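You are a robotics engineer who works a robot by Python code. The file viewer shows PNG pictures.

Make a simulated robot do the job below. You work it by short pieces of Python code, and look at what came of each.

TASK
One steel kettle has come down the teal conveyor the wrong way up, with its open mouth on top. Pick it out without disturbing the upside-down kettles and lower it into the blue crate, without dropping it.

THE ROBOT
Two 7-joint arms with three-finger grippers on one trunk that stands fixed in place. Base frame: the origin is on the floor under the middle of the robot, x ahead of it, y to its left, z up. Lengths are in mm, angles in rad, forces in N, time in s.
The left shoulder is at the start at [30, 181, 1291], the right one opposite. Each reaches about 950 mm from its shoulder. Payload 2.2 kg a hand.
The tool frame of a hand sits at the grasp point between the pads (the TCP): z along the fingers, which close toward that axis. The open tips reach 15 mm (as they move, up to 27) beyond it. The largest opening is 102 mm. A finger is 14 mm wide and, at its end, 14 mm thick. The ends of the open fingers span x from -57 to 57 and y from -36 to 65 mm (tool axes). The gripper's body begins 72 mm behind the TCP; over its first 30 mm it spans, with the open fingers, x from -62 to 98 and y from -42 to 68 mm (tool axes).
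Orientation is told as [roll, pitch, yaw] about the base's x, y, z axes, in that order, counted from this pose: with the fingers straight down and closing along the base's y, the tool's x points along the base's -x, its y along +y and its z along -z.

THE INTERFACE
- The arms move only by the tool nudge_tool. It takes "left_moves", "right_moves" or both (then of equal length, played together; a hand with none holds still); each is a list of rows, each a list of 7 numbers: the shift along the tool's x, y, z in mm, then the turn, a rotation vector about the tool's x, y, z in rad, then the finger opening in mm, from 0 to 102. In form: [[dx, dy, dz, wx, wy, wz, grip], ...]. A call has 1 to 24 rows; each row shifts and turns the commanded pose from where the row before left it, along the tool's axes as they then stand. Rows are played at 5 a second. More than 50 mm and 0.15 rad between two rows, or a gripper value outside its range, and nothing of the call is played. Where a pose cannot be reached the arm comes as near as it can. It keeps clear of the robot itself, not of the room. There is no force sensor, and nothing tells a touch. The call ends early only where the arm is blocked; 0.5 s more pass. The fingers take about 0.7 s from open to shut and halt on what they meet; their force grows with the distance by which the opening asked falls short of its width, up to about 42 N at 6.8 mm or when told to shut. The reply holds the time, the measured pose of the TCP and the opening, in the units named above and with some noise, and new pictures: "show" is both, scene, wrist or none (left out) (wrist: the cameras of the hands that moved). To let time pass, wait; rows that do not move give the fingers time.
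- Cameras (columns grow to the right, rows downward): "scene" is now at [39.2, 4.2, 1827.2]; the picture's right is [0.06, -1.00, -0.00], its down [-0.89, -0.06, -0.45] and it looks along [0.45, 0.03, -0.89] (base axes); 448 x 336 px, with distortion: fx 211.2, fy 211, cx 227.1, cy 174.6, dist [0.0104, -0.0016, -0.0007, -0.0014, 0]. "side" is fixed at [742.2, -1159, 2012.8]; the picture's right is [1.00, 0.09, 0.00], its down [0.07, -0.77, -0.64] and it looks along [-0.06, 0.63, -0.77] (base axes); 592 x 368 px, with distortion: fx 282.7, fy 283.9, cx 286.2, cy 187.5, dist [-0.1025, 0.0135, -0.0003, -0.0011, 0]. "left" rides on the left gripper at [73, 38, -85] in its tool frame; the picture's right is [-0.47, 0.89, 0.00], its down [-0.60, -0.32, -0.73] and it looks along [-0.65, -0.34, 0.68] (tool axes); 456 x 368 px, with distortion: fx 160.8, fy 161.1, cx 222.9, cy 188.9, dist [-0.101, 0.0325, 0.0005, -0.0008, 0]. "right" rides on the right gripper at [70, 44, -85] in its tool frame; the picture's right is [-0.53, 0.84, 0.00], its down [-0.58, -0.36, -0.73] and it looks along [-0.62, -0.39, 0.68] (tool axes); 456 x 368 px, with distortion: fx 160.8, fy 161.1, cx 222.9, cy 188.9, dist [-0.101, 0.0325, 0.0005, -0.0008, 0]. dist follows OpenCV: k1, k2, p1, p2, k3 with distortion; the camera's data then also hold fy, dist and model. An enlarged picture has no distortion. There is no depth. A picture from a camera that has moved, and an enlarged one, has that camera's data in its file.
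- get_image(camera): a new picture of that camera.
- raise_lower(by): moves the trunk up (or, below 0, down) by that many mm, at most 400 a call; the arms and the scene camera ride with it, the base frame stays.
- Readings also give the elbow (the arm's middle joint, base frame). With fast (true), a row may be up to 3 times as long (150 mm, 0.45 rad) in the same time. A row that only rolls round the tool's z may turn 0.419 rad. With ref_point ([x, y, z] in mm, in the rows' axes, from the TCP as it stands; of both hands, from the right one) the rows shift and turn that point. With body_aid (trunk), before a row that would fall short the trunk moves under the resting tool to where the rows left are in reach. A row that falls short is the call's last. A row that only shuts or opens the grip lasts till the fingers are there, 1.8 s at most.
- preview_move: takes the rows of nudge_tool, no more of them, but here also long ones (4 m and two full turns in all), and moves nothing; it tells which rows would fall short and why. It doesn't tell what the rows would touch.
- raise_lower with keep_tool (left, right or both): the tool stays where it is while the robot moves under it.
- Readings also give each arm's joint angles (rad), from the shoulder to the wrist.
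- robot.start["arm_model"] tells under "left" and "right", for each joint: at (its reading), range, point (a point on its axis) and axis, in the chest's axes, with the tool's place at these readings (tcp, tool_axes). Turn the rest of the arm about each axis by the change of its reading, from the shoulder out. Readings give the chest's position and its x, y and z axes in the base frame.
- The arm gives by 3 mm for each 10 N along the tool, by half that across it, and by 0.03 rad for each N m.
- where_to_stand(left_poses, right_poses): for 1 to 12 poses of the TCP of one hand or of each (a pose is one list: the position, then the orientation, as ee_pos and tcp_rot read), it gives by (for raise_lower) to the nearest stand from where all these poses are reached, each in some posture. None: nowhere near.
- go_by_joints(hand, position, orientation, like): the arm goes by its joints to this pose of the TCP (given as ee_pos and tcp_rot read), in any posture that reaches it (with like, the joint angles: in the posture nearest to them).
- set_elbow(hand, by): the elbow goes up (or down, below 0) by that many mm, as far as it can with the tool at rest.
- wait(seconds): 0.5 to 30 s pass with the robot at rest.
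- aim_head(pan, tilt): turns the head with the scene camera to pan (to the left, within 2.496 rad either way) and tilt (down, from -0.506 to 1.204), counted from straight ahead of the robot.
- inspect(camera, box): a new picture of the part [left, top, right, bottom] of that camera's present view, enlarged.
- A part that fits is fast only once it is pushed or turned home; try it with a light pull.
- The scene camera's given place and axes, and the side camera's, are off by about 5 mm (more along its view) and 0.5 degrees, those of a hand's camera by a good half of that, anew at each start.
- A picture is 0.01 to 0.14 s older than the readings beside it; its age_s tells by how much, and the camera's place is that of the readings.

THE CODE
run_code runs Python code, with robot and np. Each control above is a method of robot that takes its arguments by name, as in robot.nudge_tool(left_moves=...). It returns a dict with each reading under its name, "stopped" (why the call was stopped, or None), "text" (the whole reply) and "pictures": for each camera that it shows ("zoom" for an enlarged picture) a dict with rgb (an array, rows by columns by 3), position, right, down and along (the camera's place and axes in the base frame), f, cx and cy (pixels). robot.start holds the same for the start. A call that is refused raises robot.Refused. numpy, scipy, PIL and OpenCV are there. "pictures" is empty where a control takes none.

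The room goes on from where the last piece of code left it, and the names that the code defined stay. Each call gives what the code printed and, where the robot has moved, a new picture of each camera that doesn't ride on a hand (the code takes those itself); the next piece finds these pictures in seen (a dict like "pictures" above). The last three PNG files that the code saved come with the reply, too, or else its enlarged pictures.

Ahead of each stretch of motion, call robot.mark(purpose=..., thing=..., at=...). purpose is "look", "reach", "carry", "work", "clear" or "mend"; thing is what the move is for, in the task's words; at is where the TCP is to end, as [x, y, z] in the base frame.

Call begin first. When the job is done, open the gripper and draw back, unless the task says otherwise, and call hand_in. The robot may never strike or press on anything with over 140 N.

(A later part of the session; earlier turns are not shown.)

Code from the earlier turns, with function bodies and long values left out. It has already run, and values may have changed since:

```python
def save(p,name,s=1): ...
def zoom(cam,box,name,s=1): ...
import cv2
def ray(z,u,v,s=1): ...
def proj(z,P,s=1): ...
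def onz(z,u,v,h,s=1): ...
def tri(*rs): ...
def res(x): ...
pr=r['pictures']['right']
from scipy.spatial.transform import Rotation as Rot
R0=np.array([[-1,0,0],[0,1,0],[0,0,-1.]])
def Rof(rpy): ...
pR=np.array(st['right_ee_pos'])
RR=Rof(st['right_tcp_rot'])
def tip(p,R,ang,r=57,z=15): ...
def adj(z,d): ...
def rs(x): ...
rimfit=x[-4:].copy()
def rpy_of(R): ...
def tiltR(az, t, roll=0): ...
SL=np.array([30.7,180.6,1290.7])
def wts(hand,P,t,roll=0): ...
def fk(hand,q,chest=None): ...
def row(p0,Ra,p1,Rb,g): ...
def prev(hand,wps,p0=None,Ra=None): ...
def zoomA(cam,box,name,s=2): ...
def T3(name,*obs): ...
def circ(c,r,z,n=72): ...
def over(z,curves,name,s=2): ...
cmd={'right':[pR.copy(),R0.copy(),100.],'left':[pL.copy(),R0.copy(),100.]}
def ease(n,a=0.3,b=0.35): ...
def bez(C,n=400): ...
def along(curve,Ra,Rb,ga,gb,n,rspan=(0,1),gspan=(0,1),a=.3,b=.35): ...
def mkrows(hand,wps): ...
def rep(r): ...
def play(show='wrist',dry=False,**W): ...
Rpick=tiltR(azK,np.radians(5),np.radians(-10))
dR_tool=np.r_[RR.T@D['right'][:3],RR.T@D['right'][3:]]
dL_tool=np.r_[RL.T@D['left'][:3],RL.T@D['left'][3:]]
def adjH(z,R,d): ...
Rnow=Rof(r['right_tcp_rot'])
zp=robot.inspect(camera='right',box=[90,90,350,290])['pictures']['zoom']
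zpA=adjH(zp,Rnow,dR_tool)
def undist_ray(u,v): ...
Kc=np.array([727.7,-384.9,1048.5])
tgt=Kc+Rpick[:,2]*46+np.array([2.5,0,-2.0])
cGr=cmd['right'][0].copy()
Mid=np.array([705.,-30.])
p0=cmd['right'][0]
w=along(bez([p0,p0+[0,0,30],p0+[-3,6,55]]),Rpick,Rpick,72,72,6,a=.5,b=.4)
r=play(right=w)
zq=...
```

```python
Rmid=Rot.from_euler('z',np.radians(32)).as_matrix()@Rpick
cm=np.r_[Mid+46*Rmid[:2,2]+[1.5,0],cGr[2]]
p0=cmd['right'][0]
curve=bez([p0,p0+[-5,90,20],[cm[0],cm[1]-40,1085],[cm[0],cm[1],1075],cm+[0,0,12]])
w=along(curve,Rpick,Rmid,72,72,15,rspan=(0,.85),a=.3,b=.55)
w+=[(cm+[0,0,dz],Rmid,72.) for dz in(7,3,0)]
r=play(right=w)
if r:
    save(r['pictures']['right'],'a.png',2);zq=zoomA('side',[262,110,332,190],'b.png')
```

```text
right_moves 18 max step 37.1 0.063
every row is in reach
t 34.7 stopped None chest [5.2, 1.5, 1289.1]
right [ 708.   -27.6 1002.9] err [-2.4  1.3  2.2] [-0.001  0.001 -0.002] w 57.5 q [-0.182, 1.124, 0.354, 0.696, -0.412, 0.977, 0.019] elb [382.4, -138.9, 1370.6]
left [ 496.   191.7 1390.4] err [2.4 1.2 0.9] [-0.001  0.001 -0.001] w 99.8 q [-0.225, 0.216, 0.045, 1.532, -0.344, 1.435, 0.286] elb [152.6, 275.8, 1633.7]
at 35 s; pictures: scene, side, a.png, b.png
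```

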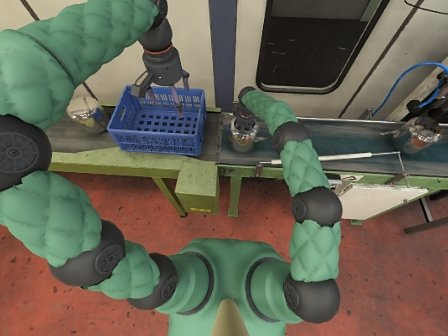

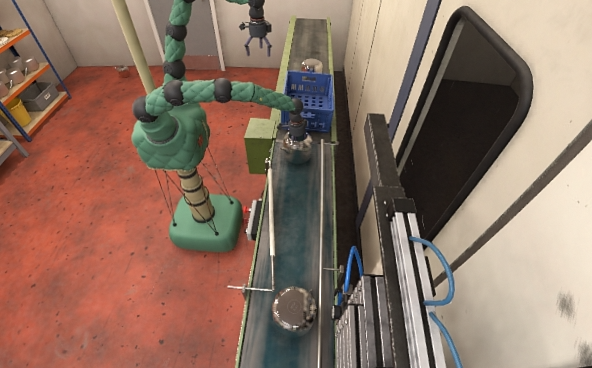

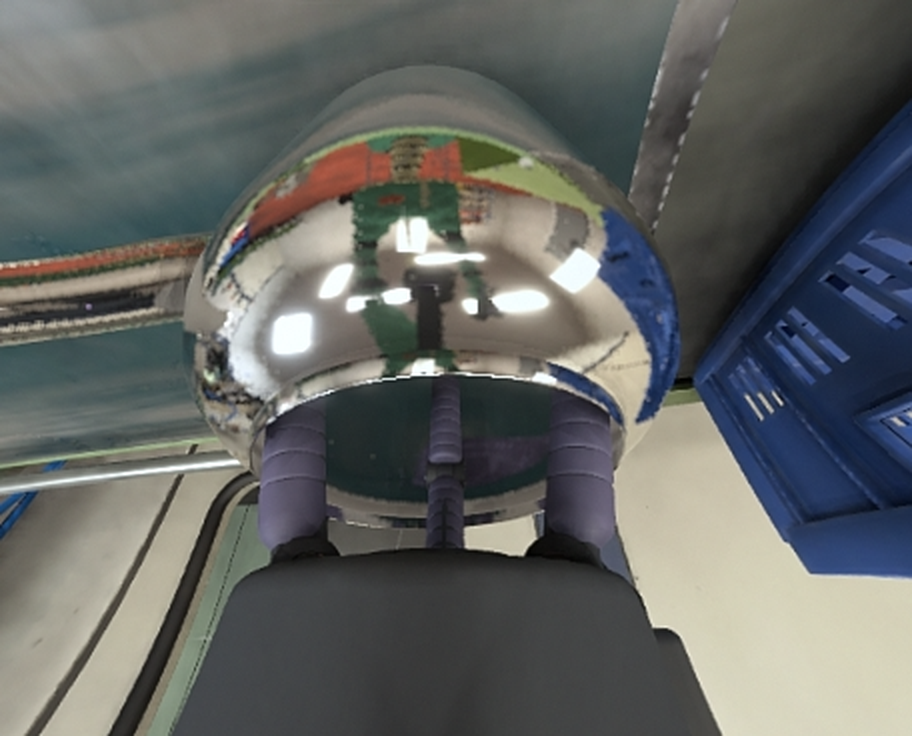

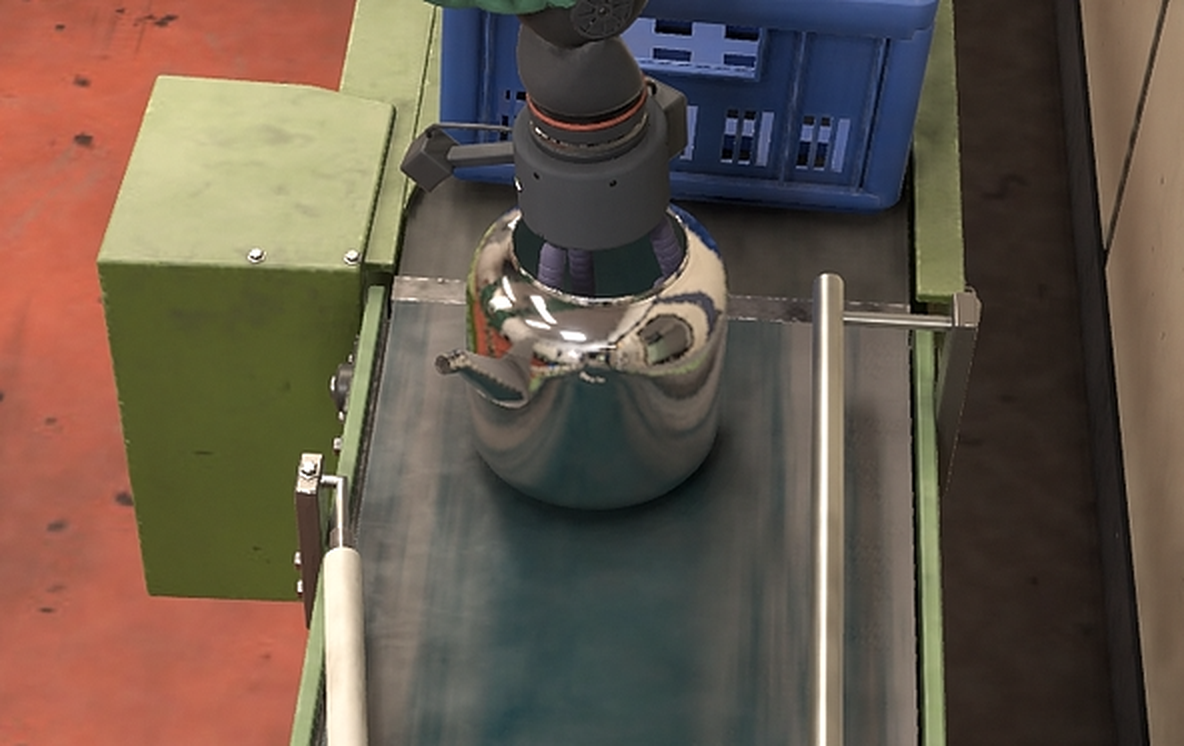

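```python
pMidGrip=np.array(r['right_ee_pos']);RMidGrip=Rof(r['right_tcp_rot'])
Kmid=pMidGrip-46*RMidGrip[:,2];print(Kmid)
z1=robot.inspect(camera='left',box=[285,70,365,140])['pictures']['zoom'];save(z1,'a.png',2);z1=adjH(z1,Rof(r['left_tcp_rot']),dL_tool)
z2=zoomA('side',[284,88,334,116],'b.png')
z3=zoomA('scene',[125,102,185,142],'c.png')
```

```text
[ 704.162  -28.646 1048.728]
at 38 s; pictures: a.png, b.png, c.png
```

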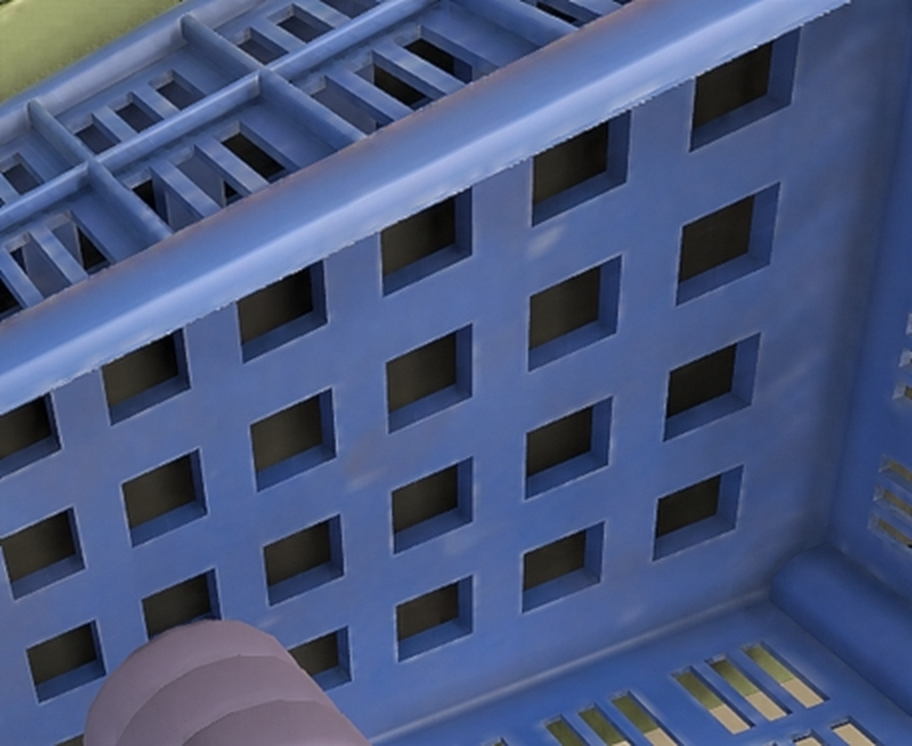

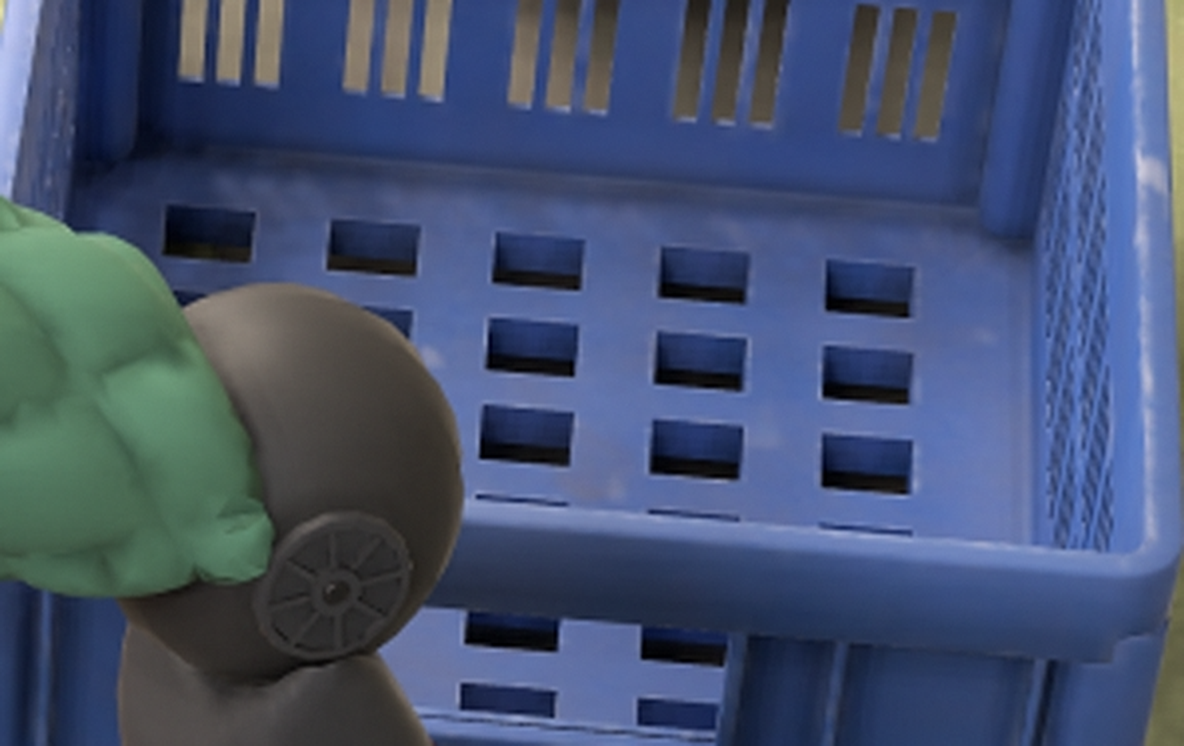

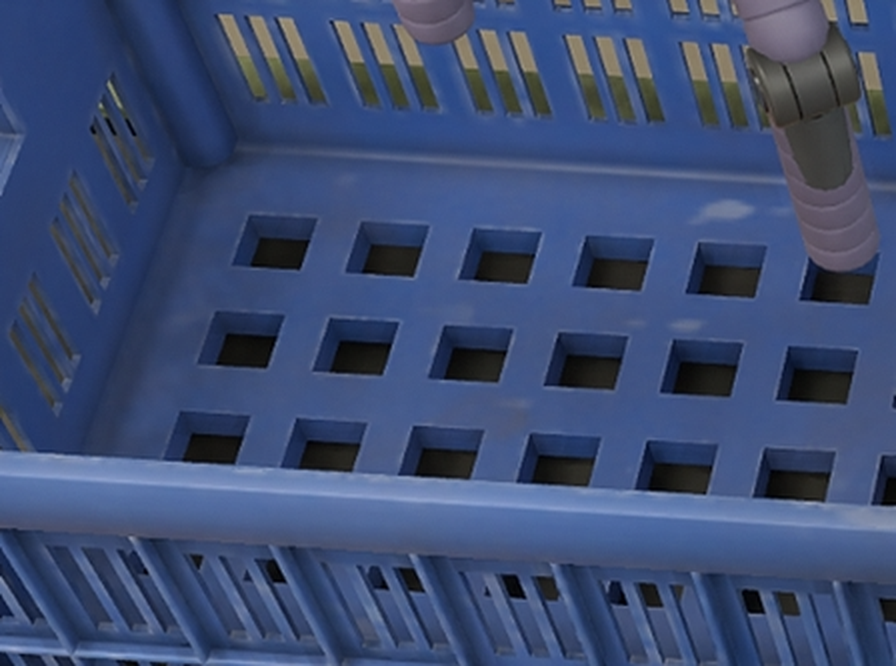

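```python
T3('h1',(z1,736,526),(z2,915,267),(z3,248,215))
T3('h2',(z1,653,560),(z2,912,318),(z3,318,218))
T3('h3',(z1,471,398),(z2,572,413),(z3,413,426))
T3('h4',(z1,769,264),(z2,585,240),(z3,179,412))
azM=np.arctan2(Kmid[1]-SL[1],Kmid[0]-SL[0])
RLp=tiltR(azM,np.radians(5),np.radians(-40))
hovL=Kmid-RLp[:,2]*70
p0=cmd['right'][0]
up=p0-Rmid[:,2]*95
park=np.array([545.,-310,1240]);Rpark=Rot.from_euler('z',np.radians(-5)).as_matrix()@R0
cv=np.vstack([bez([p0,up],60),bez([up,up-Rmid[:,2]*70,park+[60,110,-10],park])])
wr=[(p0,Rmid,30.)]+along(cv,Rmid,Rpark,30,100,17,rspan=(0.25,1),gspan=(0.33,.9),a=.4,b=.3)
pl0=cmd['left'][0]
wl=[(pl0,R0,100.)]*9+along(bez([pl0,pl0+[120,-60,-50],hovL-RLp[:,2]*110,hovL]),R0,RLp,100,30,14,rspan=(0,.85),gspan=(0.1,.8))
wr+=[wr[-1]]*(len(wl)-len(wr))
def segd(a,b):
    A=np.array([a[0]-a[1][:,2]*t for t in np.linspace(-27,270,12)]);B=np.array([b[0]-b[1][:,2]*t for t in np.linspace(-27,270,12)])
    return np.linalg.norm(A[:,None]-B[None],axis=2).min()
print([round(segd(a,b)) for a,b in zip(wr,wl)])
print(np.array([np.r_[a[0],a[2],b[0],b[2]] for a,b in zip(wr,wl)]).round())
play(right=wr,left=wl,dry=True)
```

```text
h1 [846.9 543.7 912.8] [1.  0.3 1. ]
h2 [846.3 516.7 913.9] [1.2 0.1 1.1]
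h3 [750.6 457.3 916.8] [0.6 0.2 0.5]
h4 [750.8 543.2 916.6] [0.8 0.3 0.8]
[312, 311, 307, 302, 297, 294, 298, 310, 325, 339, 346, 349, 352, 358, 364, 366, 362, 350, 336, 325, 320, 318, 319]
[[ 710.  -29. 1001.   30.  494.  190. 1390.  100.]
 [ 710.  -29. 1005.   30.  494.  190. 1390.  100.]
 [ 709.  -29. 1017.   30.  494.  190. 1390.  100.]
 [ 707.  -30. 1037.   30.  494.  190. 1390.  100.]
 [ 705.  -30. 1063.   30.  494.  190. 1390.  100.]
 [ 702.  -31. 1094.   30.  494.  190. 1390.  100.]
 [ 695.  -42. 1126.   30.  494.  190. 1390.  100.]
 [ 681.  -65. 1150.   33.  494.  190. 1390.  100.]
 [ 665.  -92. 1170.   43.  494.  190. 1390.  100.]
 [ 649. -120. 1185.   53.  500.  187. 1387.  100.]
 [ 633. -150. 1199.   62.  516.  178. 1379.  100.]
 [ 616. -180. 1210.   72.  540.  161. 1366.   96.]
 [ 599. -211. 1220.   82.  566.  140. 1348.   87.]
 [ 583. -241. 1228.   91.  591.  116. 1328.   77.]
 [ 567. -269. 1234.  100.  613.   92. 1307.   68.]
 [ 555. -291. 1238.  100.  632.   67. 1283.   59.]
 [ 548. -305. 1240.  100.  650.   43. 1258.   49.]
 [ 545. -310. 1240.  100.  666.   20. 1230.   40.]
 [ 545. -310. 1240.  100.  680.   -0. 1199.   31.]
 [ 545. -310. 1240.  100.  689.  -16. 1169.   30.]
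 [ 545. -310. 1240.  100.  695.  -24. 1143.   30.]
 [ 545. -310. 1240.  100.  698.  -27. 1125.   30.]
 [ 545. -310. 1240.  100.  698.  -27. 1118.   30.]]
right_moves 23 max step 36.4 0.05
left_moves 23 max step 39.4 0.077
every row is in reach
at 40 s; pictures: scene, side
```

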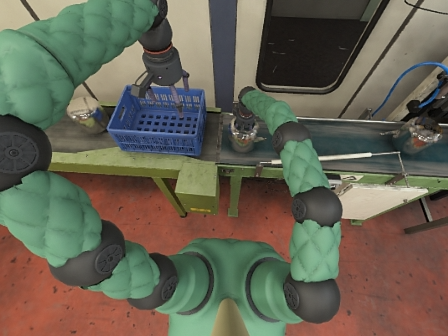

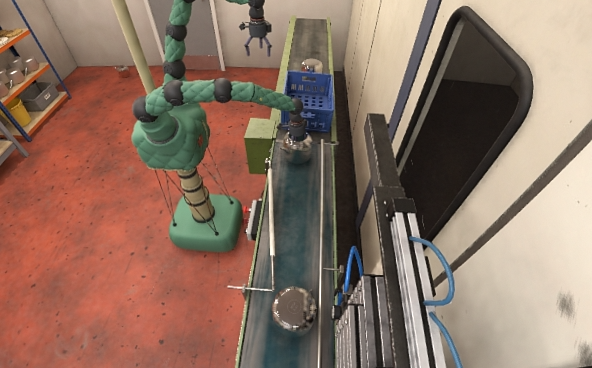

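```python
p0=cmd['right'][0];up=p0-Rmid[:,2]*110
robot.mark(purpose='clear',thing='steel kettle, let go on the belt for the left hand',at=up.round().tolist())
wr=[(p0,Rmid,30.)]+along(bez([p0,up]),Rmid,Rmid,30,30,6,a=.55,b=.25)
r=play(right=wr)
if r:
    zp=robot.inspect(camera='right',box=[150,40,295,185])['pictures']['zoom']
    zpA=adjH(zp,Rof(r['right_tcp_rot']),dR_tool)
    over(zpA,[(circ(Kmid,49.5,1047.2),'lime')],'a.png')
```

```text
right_moves 7 max step 25.5 0.0
every row is in reach
t 43.3 stopped None chest [4.8, 1.5, 1289.1]
right [ 698.   -31.1 1111.5] err [-3.1  0.4  1.2] [-0.004  0.    -0.001] w 27.9 q [-0.234, 0.932, 0.34, 0.794, -0.384, 1.096, 0.017] elb [359.9, -150.8, 1439.1]
left [ 496.   191.7 1390.3] err [2.4 1.2 0.8] [-0.001  0.001  0.001] w 99.8 q [-0.223, 0.218, 0.045, 1.531, -0.344, 1.435, 0.284] elb [153.3, 273.4, 1634.9]
at 43 s; pictures: scene, side, a.png
```

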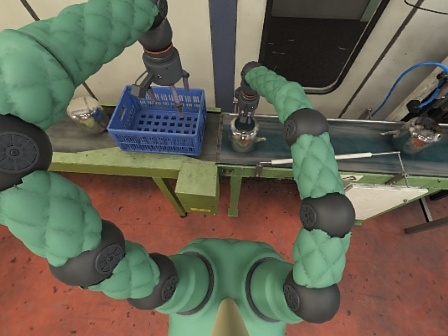

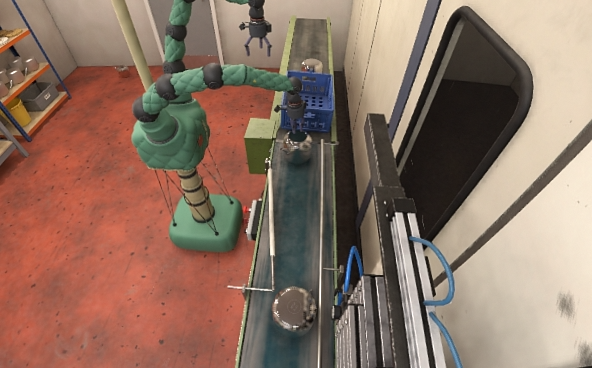

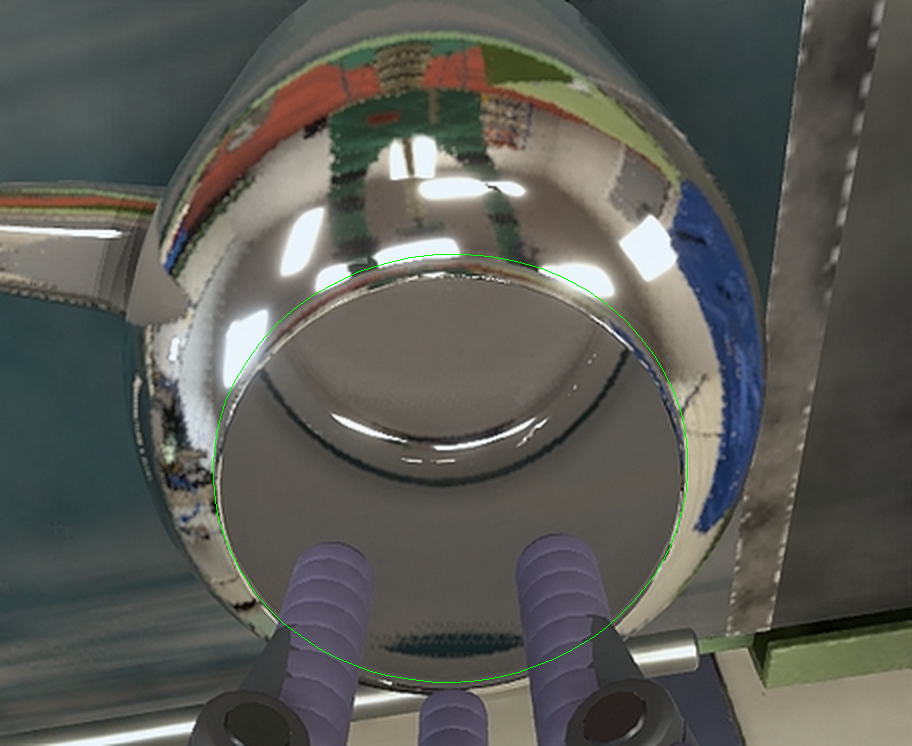

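```python
Kmid=np.array([706.5,-29.,1048.5])
hovL=Kmid-RLp[:,2]*65
p0=cmd['right'][0]
wr=along(bez([p0,p0-Rmid[:,2]*50+[0,-15,0],park+[60,110,-10],park]),Rmid,Rpark,30,100,12,gspan=(0.15,.9))
wl=[(pl0,R0,100.)]*2+along(bez([pl0,pl0+[120,-60,-50],hovL-RLp[:,2]*110,hovL]),R0,RLp,100,30,14,rspan=(0,.85),gspan=(0.1,.8))
wr+=[wr[-1]]*(len(wl)-len(wr))
dd=[round(segd(a,b)) for a,b in zip(wr,wl)];print(dd)
assert min(dd)>260
robot.mark(purpose='reach',thing='steel kettle, with the left hand',at=(Kmid+46*RLp[:,2]).round().tolist())
r=play(right=wr,left=wl)
if r:
    zp=robot.inspect(camera='left',box=[150,40,295,185])['pictures']['zoom']
    zpA=adjH(zp,Rof(r['left_tcp_rot']),dL_tool)
    over(zpA,[(circ(Kmid,49.5,1047.2),'lime')],'a.png')
    zq=zoomA('side',[262,100,332,180],'b.png');over(zq,[(circ(Kmid,49.5,1047.2),'lime')],'b.png')
```

```text
[296, 303, 310, 312, 311, 309, 312, 320, 332, 342, 344, 336, 326, 320, 319, 319]
right_moves 16 max step 38.4 0.052
left_moves 16 max step 39.8 0.077
every row is in reach
t 48.2 stopped None chest [5.4, -1.4, 1288.8]
right [ 541.3 -309.3 1241. ] err [-3.7  0.7  1. ] [0.002 0.004 0.   ] w 97.4 q [0.112, 0.19, 0.442, 1.333, -0.379, 1.164, 0.124] elb [203.3, -308.0, 1578.4]
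left [ 701.9  -27.9 1114.6] err [ 0.8 -0.6  1.3] [-0.003 -0.001 -0.003] w 28.0 q [-0.311, 1.117, 0.089, 0.853, -0.372, 1.121, -0.236] elb [370.0, 115.5, 1432.5]
at 48 s; pictures: scene, side, a.png, b.png
```

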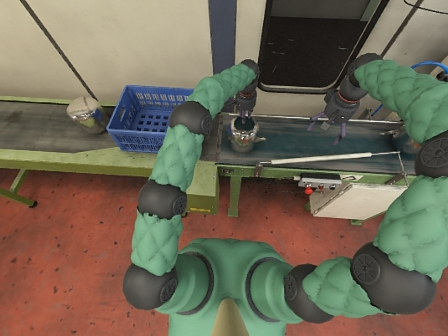

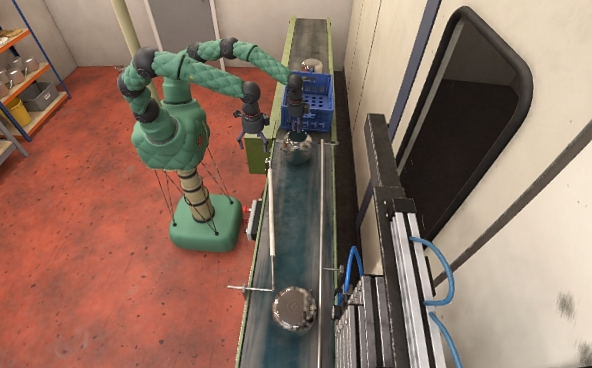

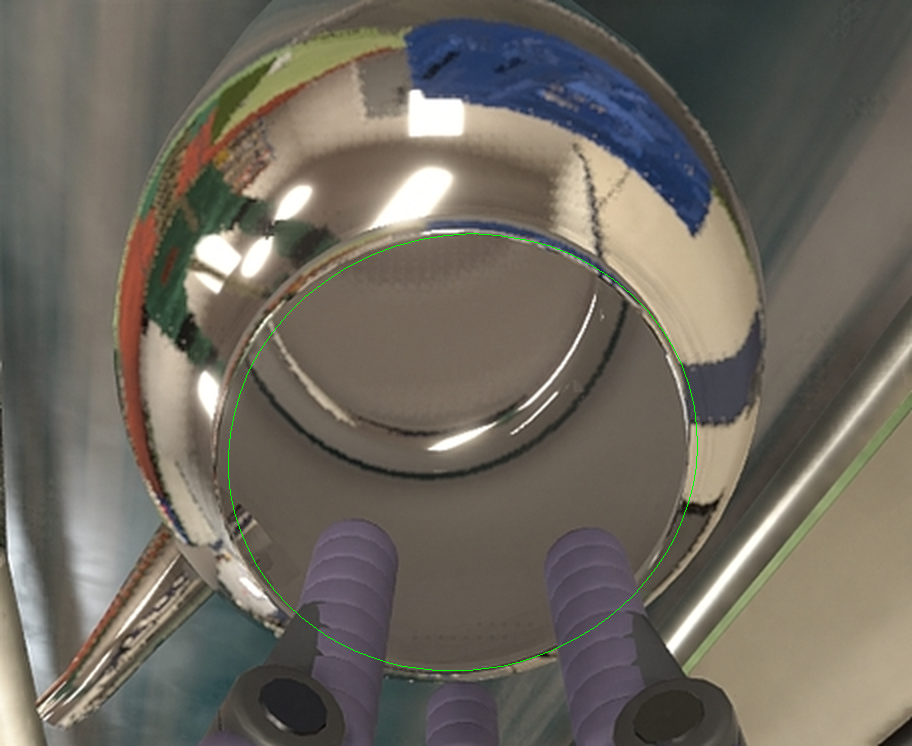

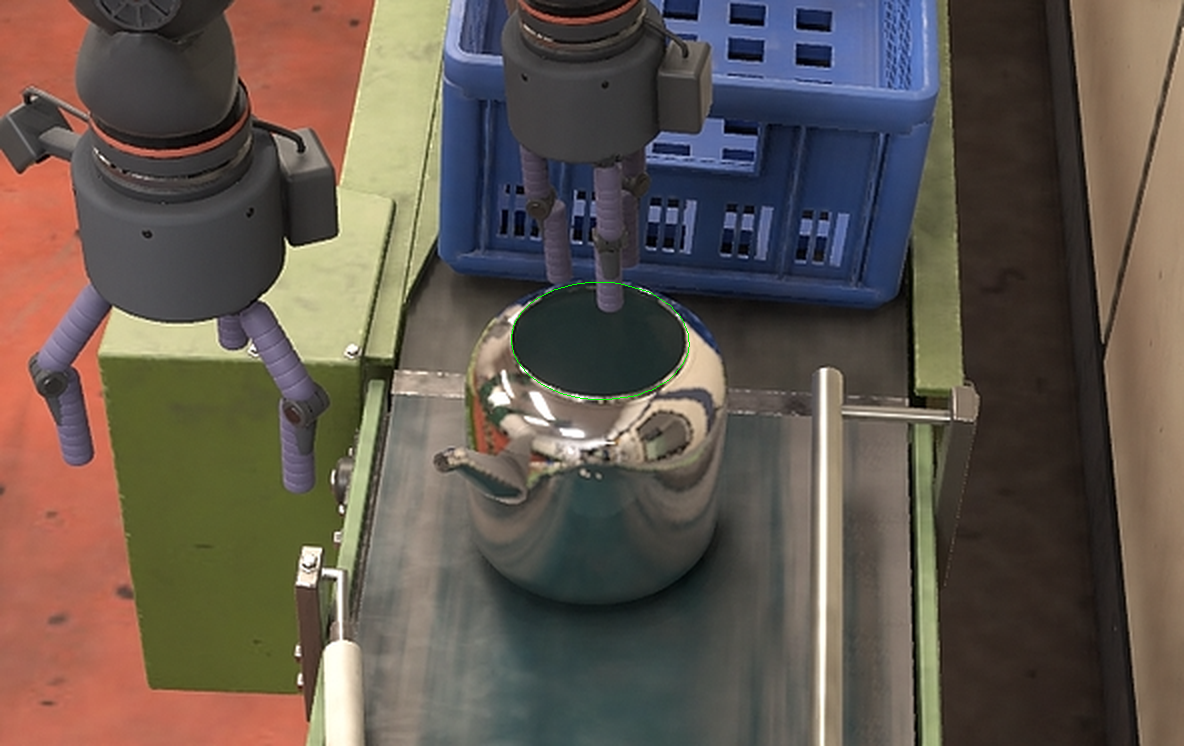

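```python
tgt=Kmid+RLp[:,2]*46+np.array([-2.0,0,-1.5])
p0=cmd['left'][0]
w=along(bez([p0,tgt]),RLp,RLp,30,30,7,a=.3,b=.55)+[(tgt,RLp,g) for g in(42,52,60,72,72)]
r=play(left=w)
if r:
    save(r['pictures']['left'],'a.png',2);zq=zoomA('side',[262,100,332,180],'b.png')
```

```text
left_moves 12 max step 23.0 0.0
every row is in reach
t 56.1 stopped None chest [5.7, -1.7, 1288.8]
right [ 541.6 -309.4 1240.9] err [-3.4  0.6  0.9] [0.002 0.004 0.002] w 97.4 q [0.112, 0.188, 0.442, 1.333, -0.379, 1.164, 0.124] elb [203.3, -308.0, 1578.4]
left [ 707.2  -28.3 1002.6] err [-1.1  1.9  1.4] [ 0.006  0.005 -0.001] w 56.6 q [-0.257, 1.297, 0.119, 0.761, -0.403, 1.005, -0.232] elb [389.5, 107.6, 1360.9]
at 57 s; pictures: scene, side, a.png, b.png
```

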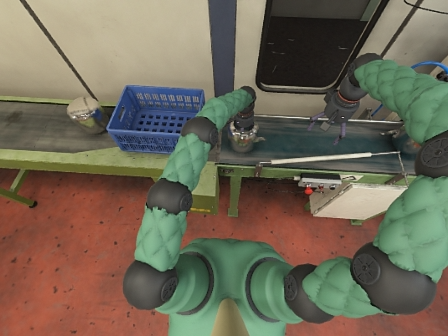

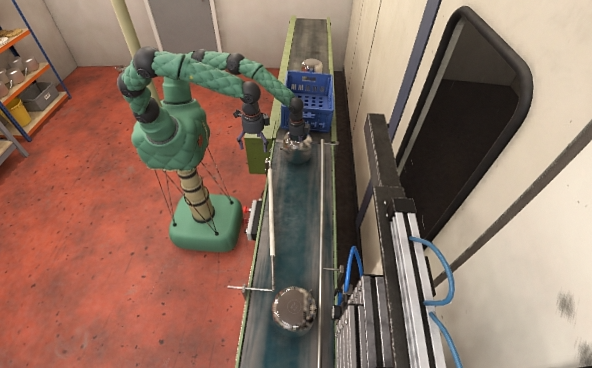

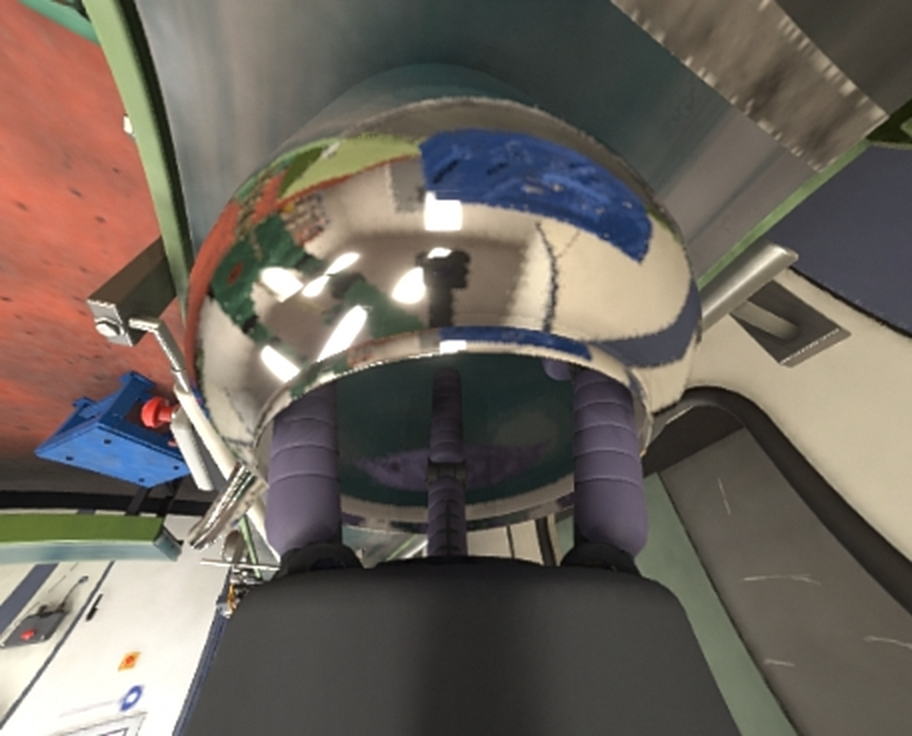

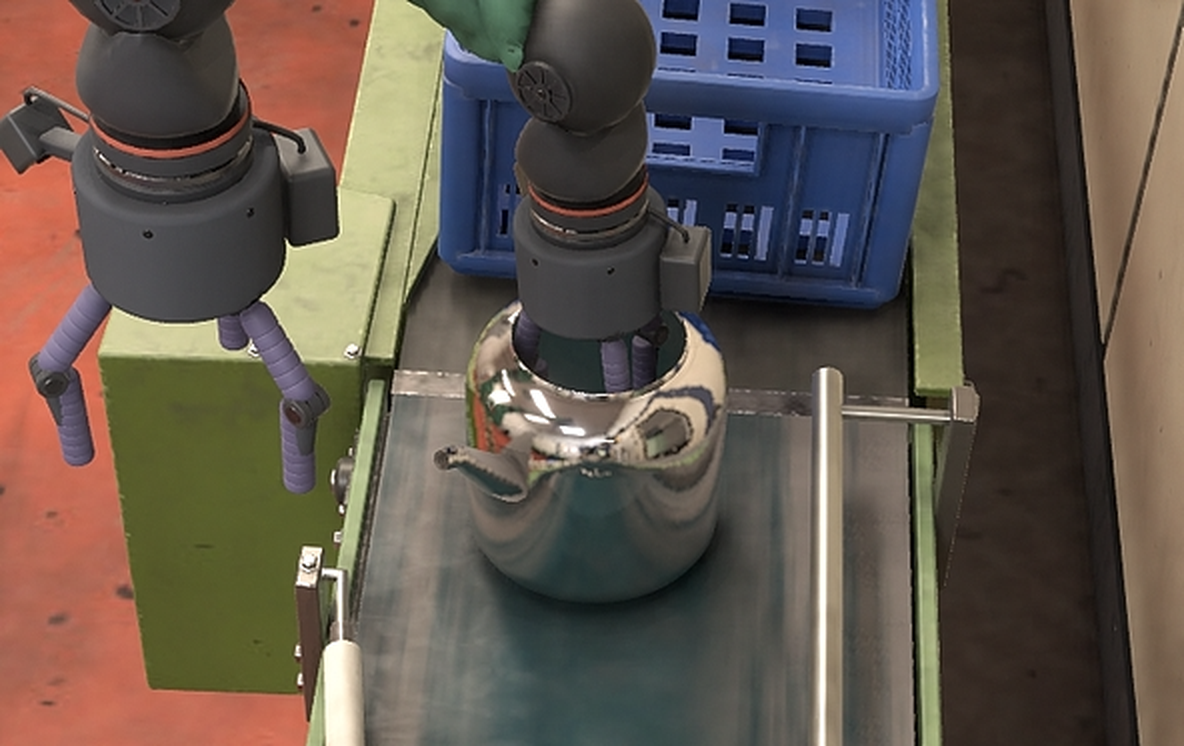

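```python
pGl=np.array(r['left_ee_pos']);cGl=cmd['left'][0].copy()
RLc=Rot.from_euler('z',np.radians(32)).as_matrix()@RLp
Cc=np.array([724.,360.])
cc=np.r_[Cc+46*RLc[:2,2],cGl[2]+18]
p0=cGl
cv=np.vstack([bez([p0,p0+[0,0,150],[704,-30,1232],[708,130,1232]]),bez([[708,130,1232],[712,300,1232],[cc[0],cc[1],1240],[cc[0],cc[1],1140]])])
w=along(cv,RLp,RLc,72,72,23,rspan=(0.12,.85),a=.3,b=.25)
print(np.array([a[0] for a in w]).round())
robot.mark(purpose='carry',thing='steel kettle into the blue crate',at=cc.round().tolist())
ok=all(a[0][2]>1212 for a in w if 85<a[0][1]<290);print(ok)
r=play(left=w,dry=not ok)
if r:
    save(r['pictures']['left'],'a.png',2);zq=zoomA('side',[270,50,345,140],'b.png');zr=zoomA('scene',[100,65,220,165],'c.png')
```

```text
[[ 708.  -30. 1005.]
 [ 708.  -30. 1016.]
 [ 708.  -30. 1035.]
 [ 708.  -30. 1059.]
 [ 708.  -29. 1088.]
 [ 707.  -25. 1120.]
 [ 707.  -18. 1153.]
 [ 707.   -4. 1183.]
 [ 706.   20. 1207.]
 [ 706.   50. 1222.]
 [ 707.   83. 1229.]
 [ 708.  117. 1232.]
 [ 709.  150. 1232.]
 [ 710.  184. 1232.]
 [ 712.  218. 1232.]
 [ 714.  252. 1231.]
 [ 717.  285. 1228.]
 [ 721.  318. 1221.]
 [ 724.  344. 1203.]
 [ 727.  356. 1179.]
 [ 728.  360. 1158.]
 [ 728.  361. 1145.]
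 [ 728.  361. 1140.]]
True
left_moves 23 max step 33.8 0.042
every row is in reach
t 61.8 stopped None chest [5.0, -0.0, 1289.3]
right [ 542.5 -308.2 1241.7] err [-2.5  1.8  1.7] [0.    0.004 0.   ] w 97.4 q [0.113, 0.188, 0.442, 1.333, -0.379, 1.162, 0.122] elb [203.3, -308.0, 1578.4]
left [ 728.   362.8 1140.8] err [0.1 1.8 0.8] [-0.    -0.002 -0.002] w 56.6 q [0.202, 1.026, 0.005, 0.712, -0.361, 1.246, -0.269] elb [365.9, 299.5, 1419.6]
at 63 s; pictures: scene, side, a.png, b.png, c.png
```

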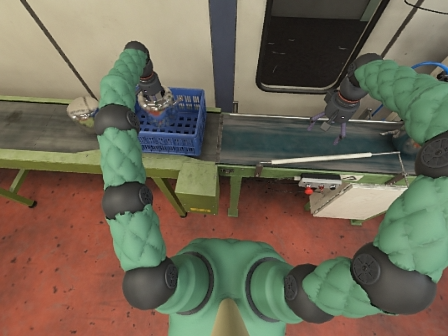

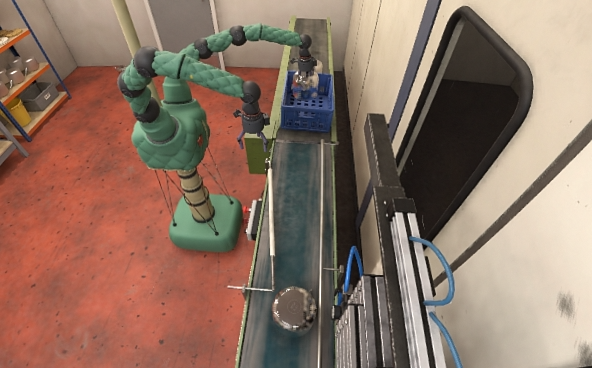

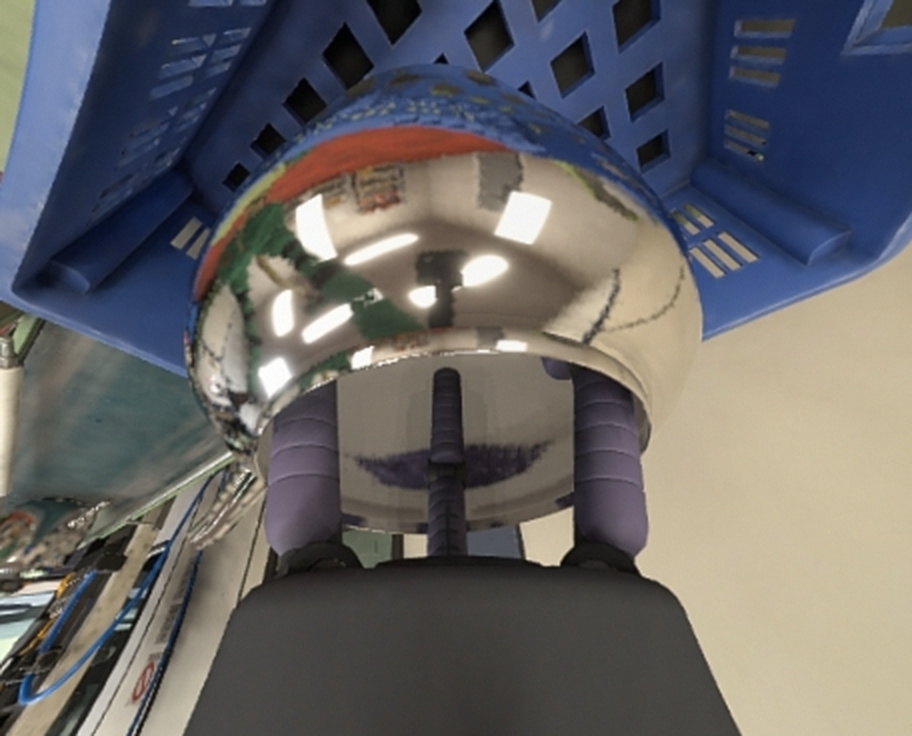

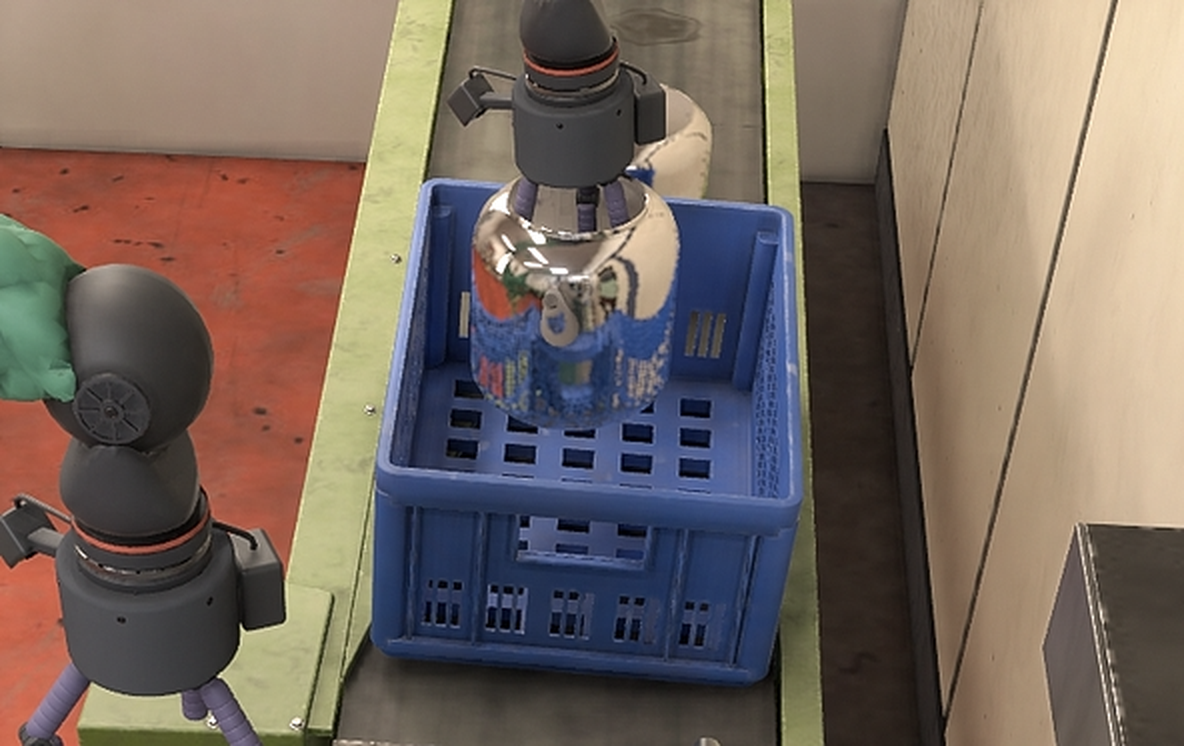

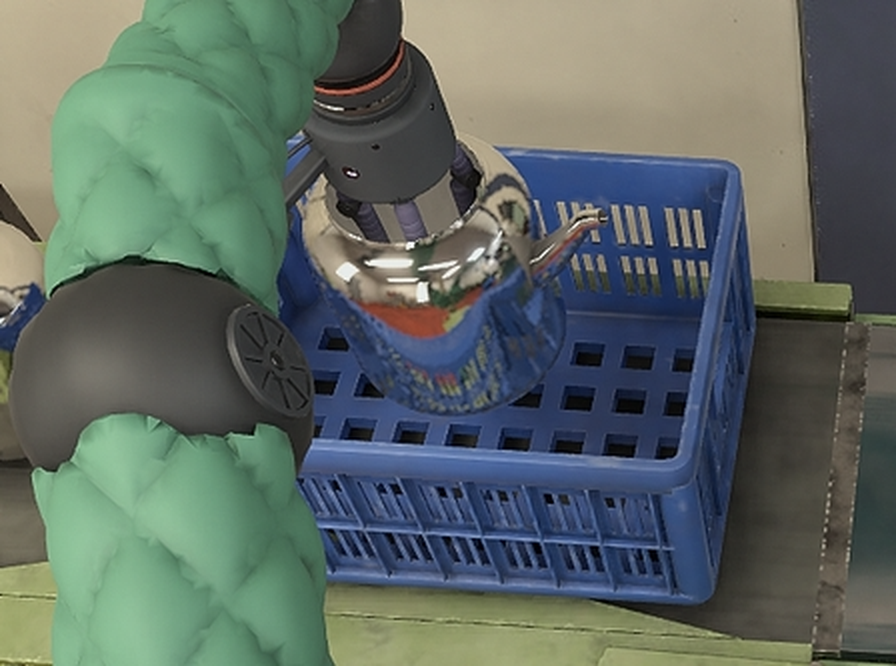

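```python
sp=T3('spout',(zq,557,300),(zr,601,218))
assert sp[1]>215
p0=cmd['left'][0];tgt=np.r_[p0[:2],1017.5]
w=along(bez([p0,tgt+[0,0,11]]),RLc,RLc,72,72,8,a=.35,b=.55)+[(tgt+[0,0,dz],RLc,72.) for dz in(7,3.5,0)]
r=play(left=w)
if r:
    save(r['pictures']['left'],'a.png',2);zq=zoomA('side',[270,60,345,140],'b.png')
```

```text
spout [ 716.1  237.5 1180. ] [2.1 2.1]
left_moves 11 max step 20.6 0.0
every row is in reach
t 67.3 stopped None chest [4.8, 0.4, 1290.6]
right [ 541.7 -309.4 1240.8] err [-3.3  0.6  0.8] [0.    0.004 0.   ] w 97.4 q [0.113, 0.188, 0.442, 1.333, -0.379, 1.162, 0.122] elb [203.3, -308.0, 1578.4]
left [ 728.8  362.3 1024.3] err [0.9 1.3 6.8] [ 0.001 -0.001  0.   ] w 56.6 q [0.258, 1.145, 0.07, 0.695, -0.38, 1.075, -0.257] elb [376.6, 301.8, 1360.8]
at 68 s; pictures: scene, side, a.png, b.png
```

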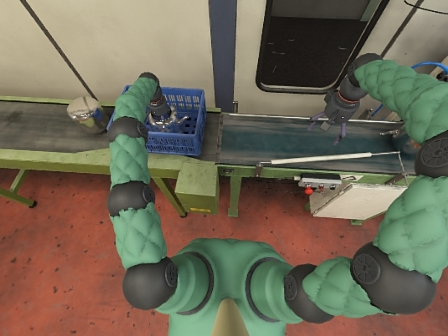

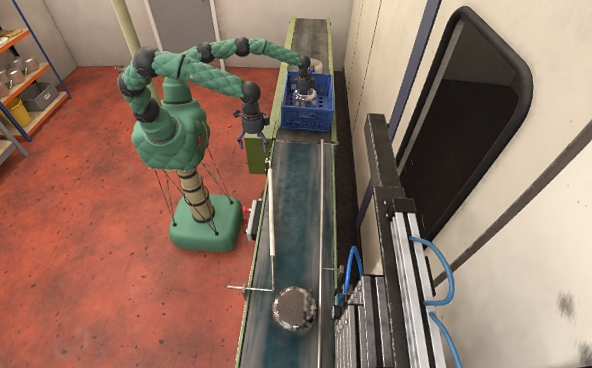

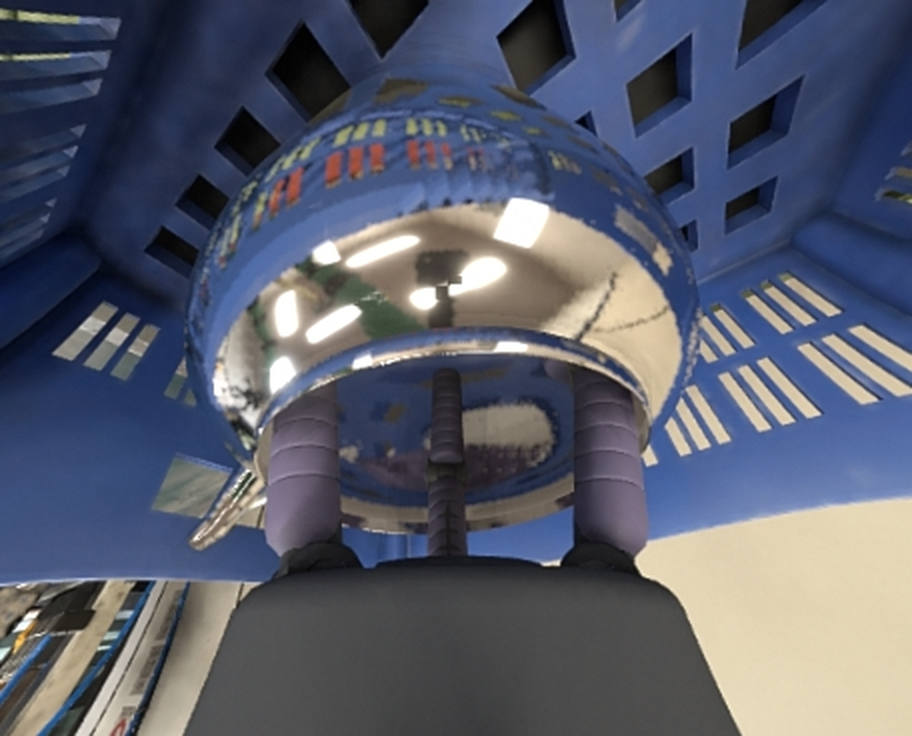

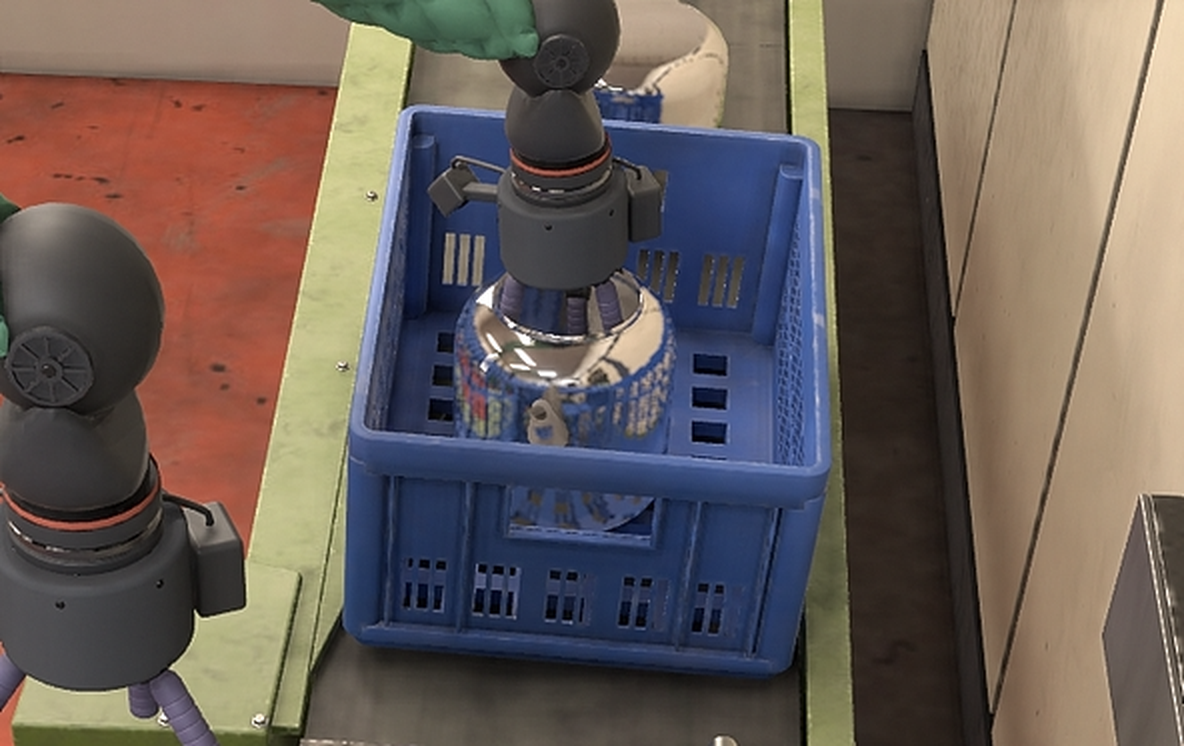

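```python
p0=cmd['left'][0]+[0,0,4];up=p0-RLc[:,2]*95
parkL=np.array([590.,320,1270]);RparkL=Rot.from_euler('z',np.radians(-5)).as_matrix()@R0
robot.mark(purpose='clear',thing='steel kettle in the blue crate',at=parkL.tolist())
r=play(left=[(p0,RLc,48.),(p0,RLc,30.)],show='none')
print(r['left_width'])
if r['left_width']<34:
    cv=np.vstack([bez([p0,up],60),bez([up,up-RLc[:,2]*90,parkL+[50,15,-25],parkL])])
    w=along(cv,RLc,RparkL,30,100,13,rspan=(0.35,1),gspan=(0.45,.95),a=.45,b=.3)
    print(np.array([np.r_[a[0],a[2]] for a in w]).round())
    r=play(left=w)
    za2=zoomA('side',[270,60,345,145],'a.png');zb2=zoomA('scene',[55,70,220,165],'b.png');zc2=zoomA('side',[262,278,326,342],'c.png')
```

```text
left_moves 2 max step 4.0 0.0
every row is in reach
t 70.1 stopped None chest [5.1, 0.8, 1290.5]
right [ 542.  -309.  1240.7] err [-3.   1.   0.7] [0.    0.004 0.   ] w 97.4 q [0.113, 0.19, 0.442, 1.333, -0.379, 1.164, 0.122] elb [203.3, -308.0, 1578.4]
left [ 727.2  360.7 1024.5] err [-0.7 -0.3  3. ] [-0.001  0.003  0.001] w 27.6 q [0.255, 1.145, 0.072, 0.696, -0.384, 1.075, -0.248] elb [378.6, 303.0, 1359.7]
27.6
[[ 728.  361. 1026.   30.]
 [ 726.  361. 1039.   30.]
 [ 725.  360. 1059.   30.]
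 [ 722.  360. 1085.   30.]
 [ 720.  359. 1116.   30.]
 [ 714.  357. 1148.   30.]
 [ 702.  354. 1178.   39.]
 [ 683.  348. 1204.   54.]
 [ 660.  341. 1227.   69.]
 [ 635.  333. 1245.   83.]
 [ 612.  326. 1259.   96.]
 [ 596.  322. 1267.  100.]
 [ 590.  320. 1270.  100.]]
left_moves 13 max step 32.8 0.017
every row is in reach
t 73.1 stopped None chest [4.4, 0.7, 1290.5]
right [ 542.2 -309.1 1240.6] err [-2.8  0.9  0.6] [0.    0.004 0.   ] w 97.4 q [0.113, 0.194, 0.44, 1.33, -0.379, 1.164, 0.122] elb [205.0, -306.6, 1577.1]
left [ 589.5  321.7 1273.1] err [-0.5  1.7  3.1] [ 0.004 -0.003 -0.001] w 97.6 q [0.101, 0.436, 0.15, 1.257, -0.368, 1.276, -0.087] elb [241.3, 307.0, 1570.7]
at 73 s; pictures: scene, side, a.png, b.png, c.png
```

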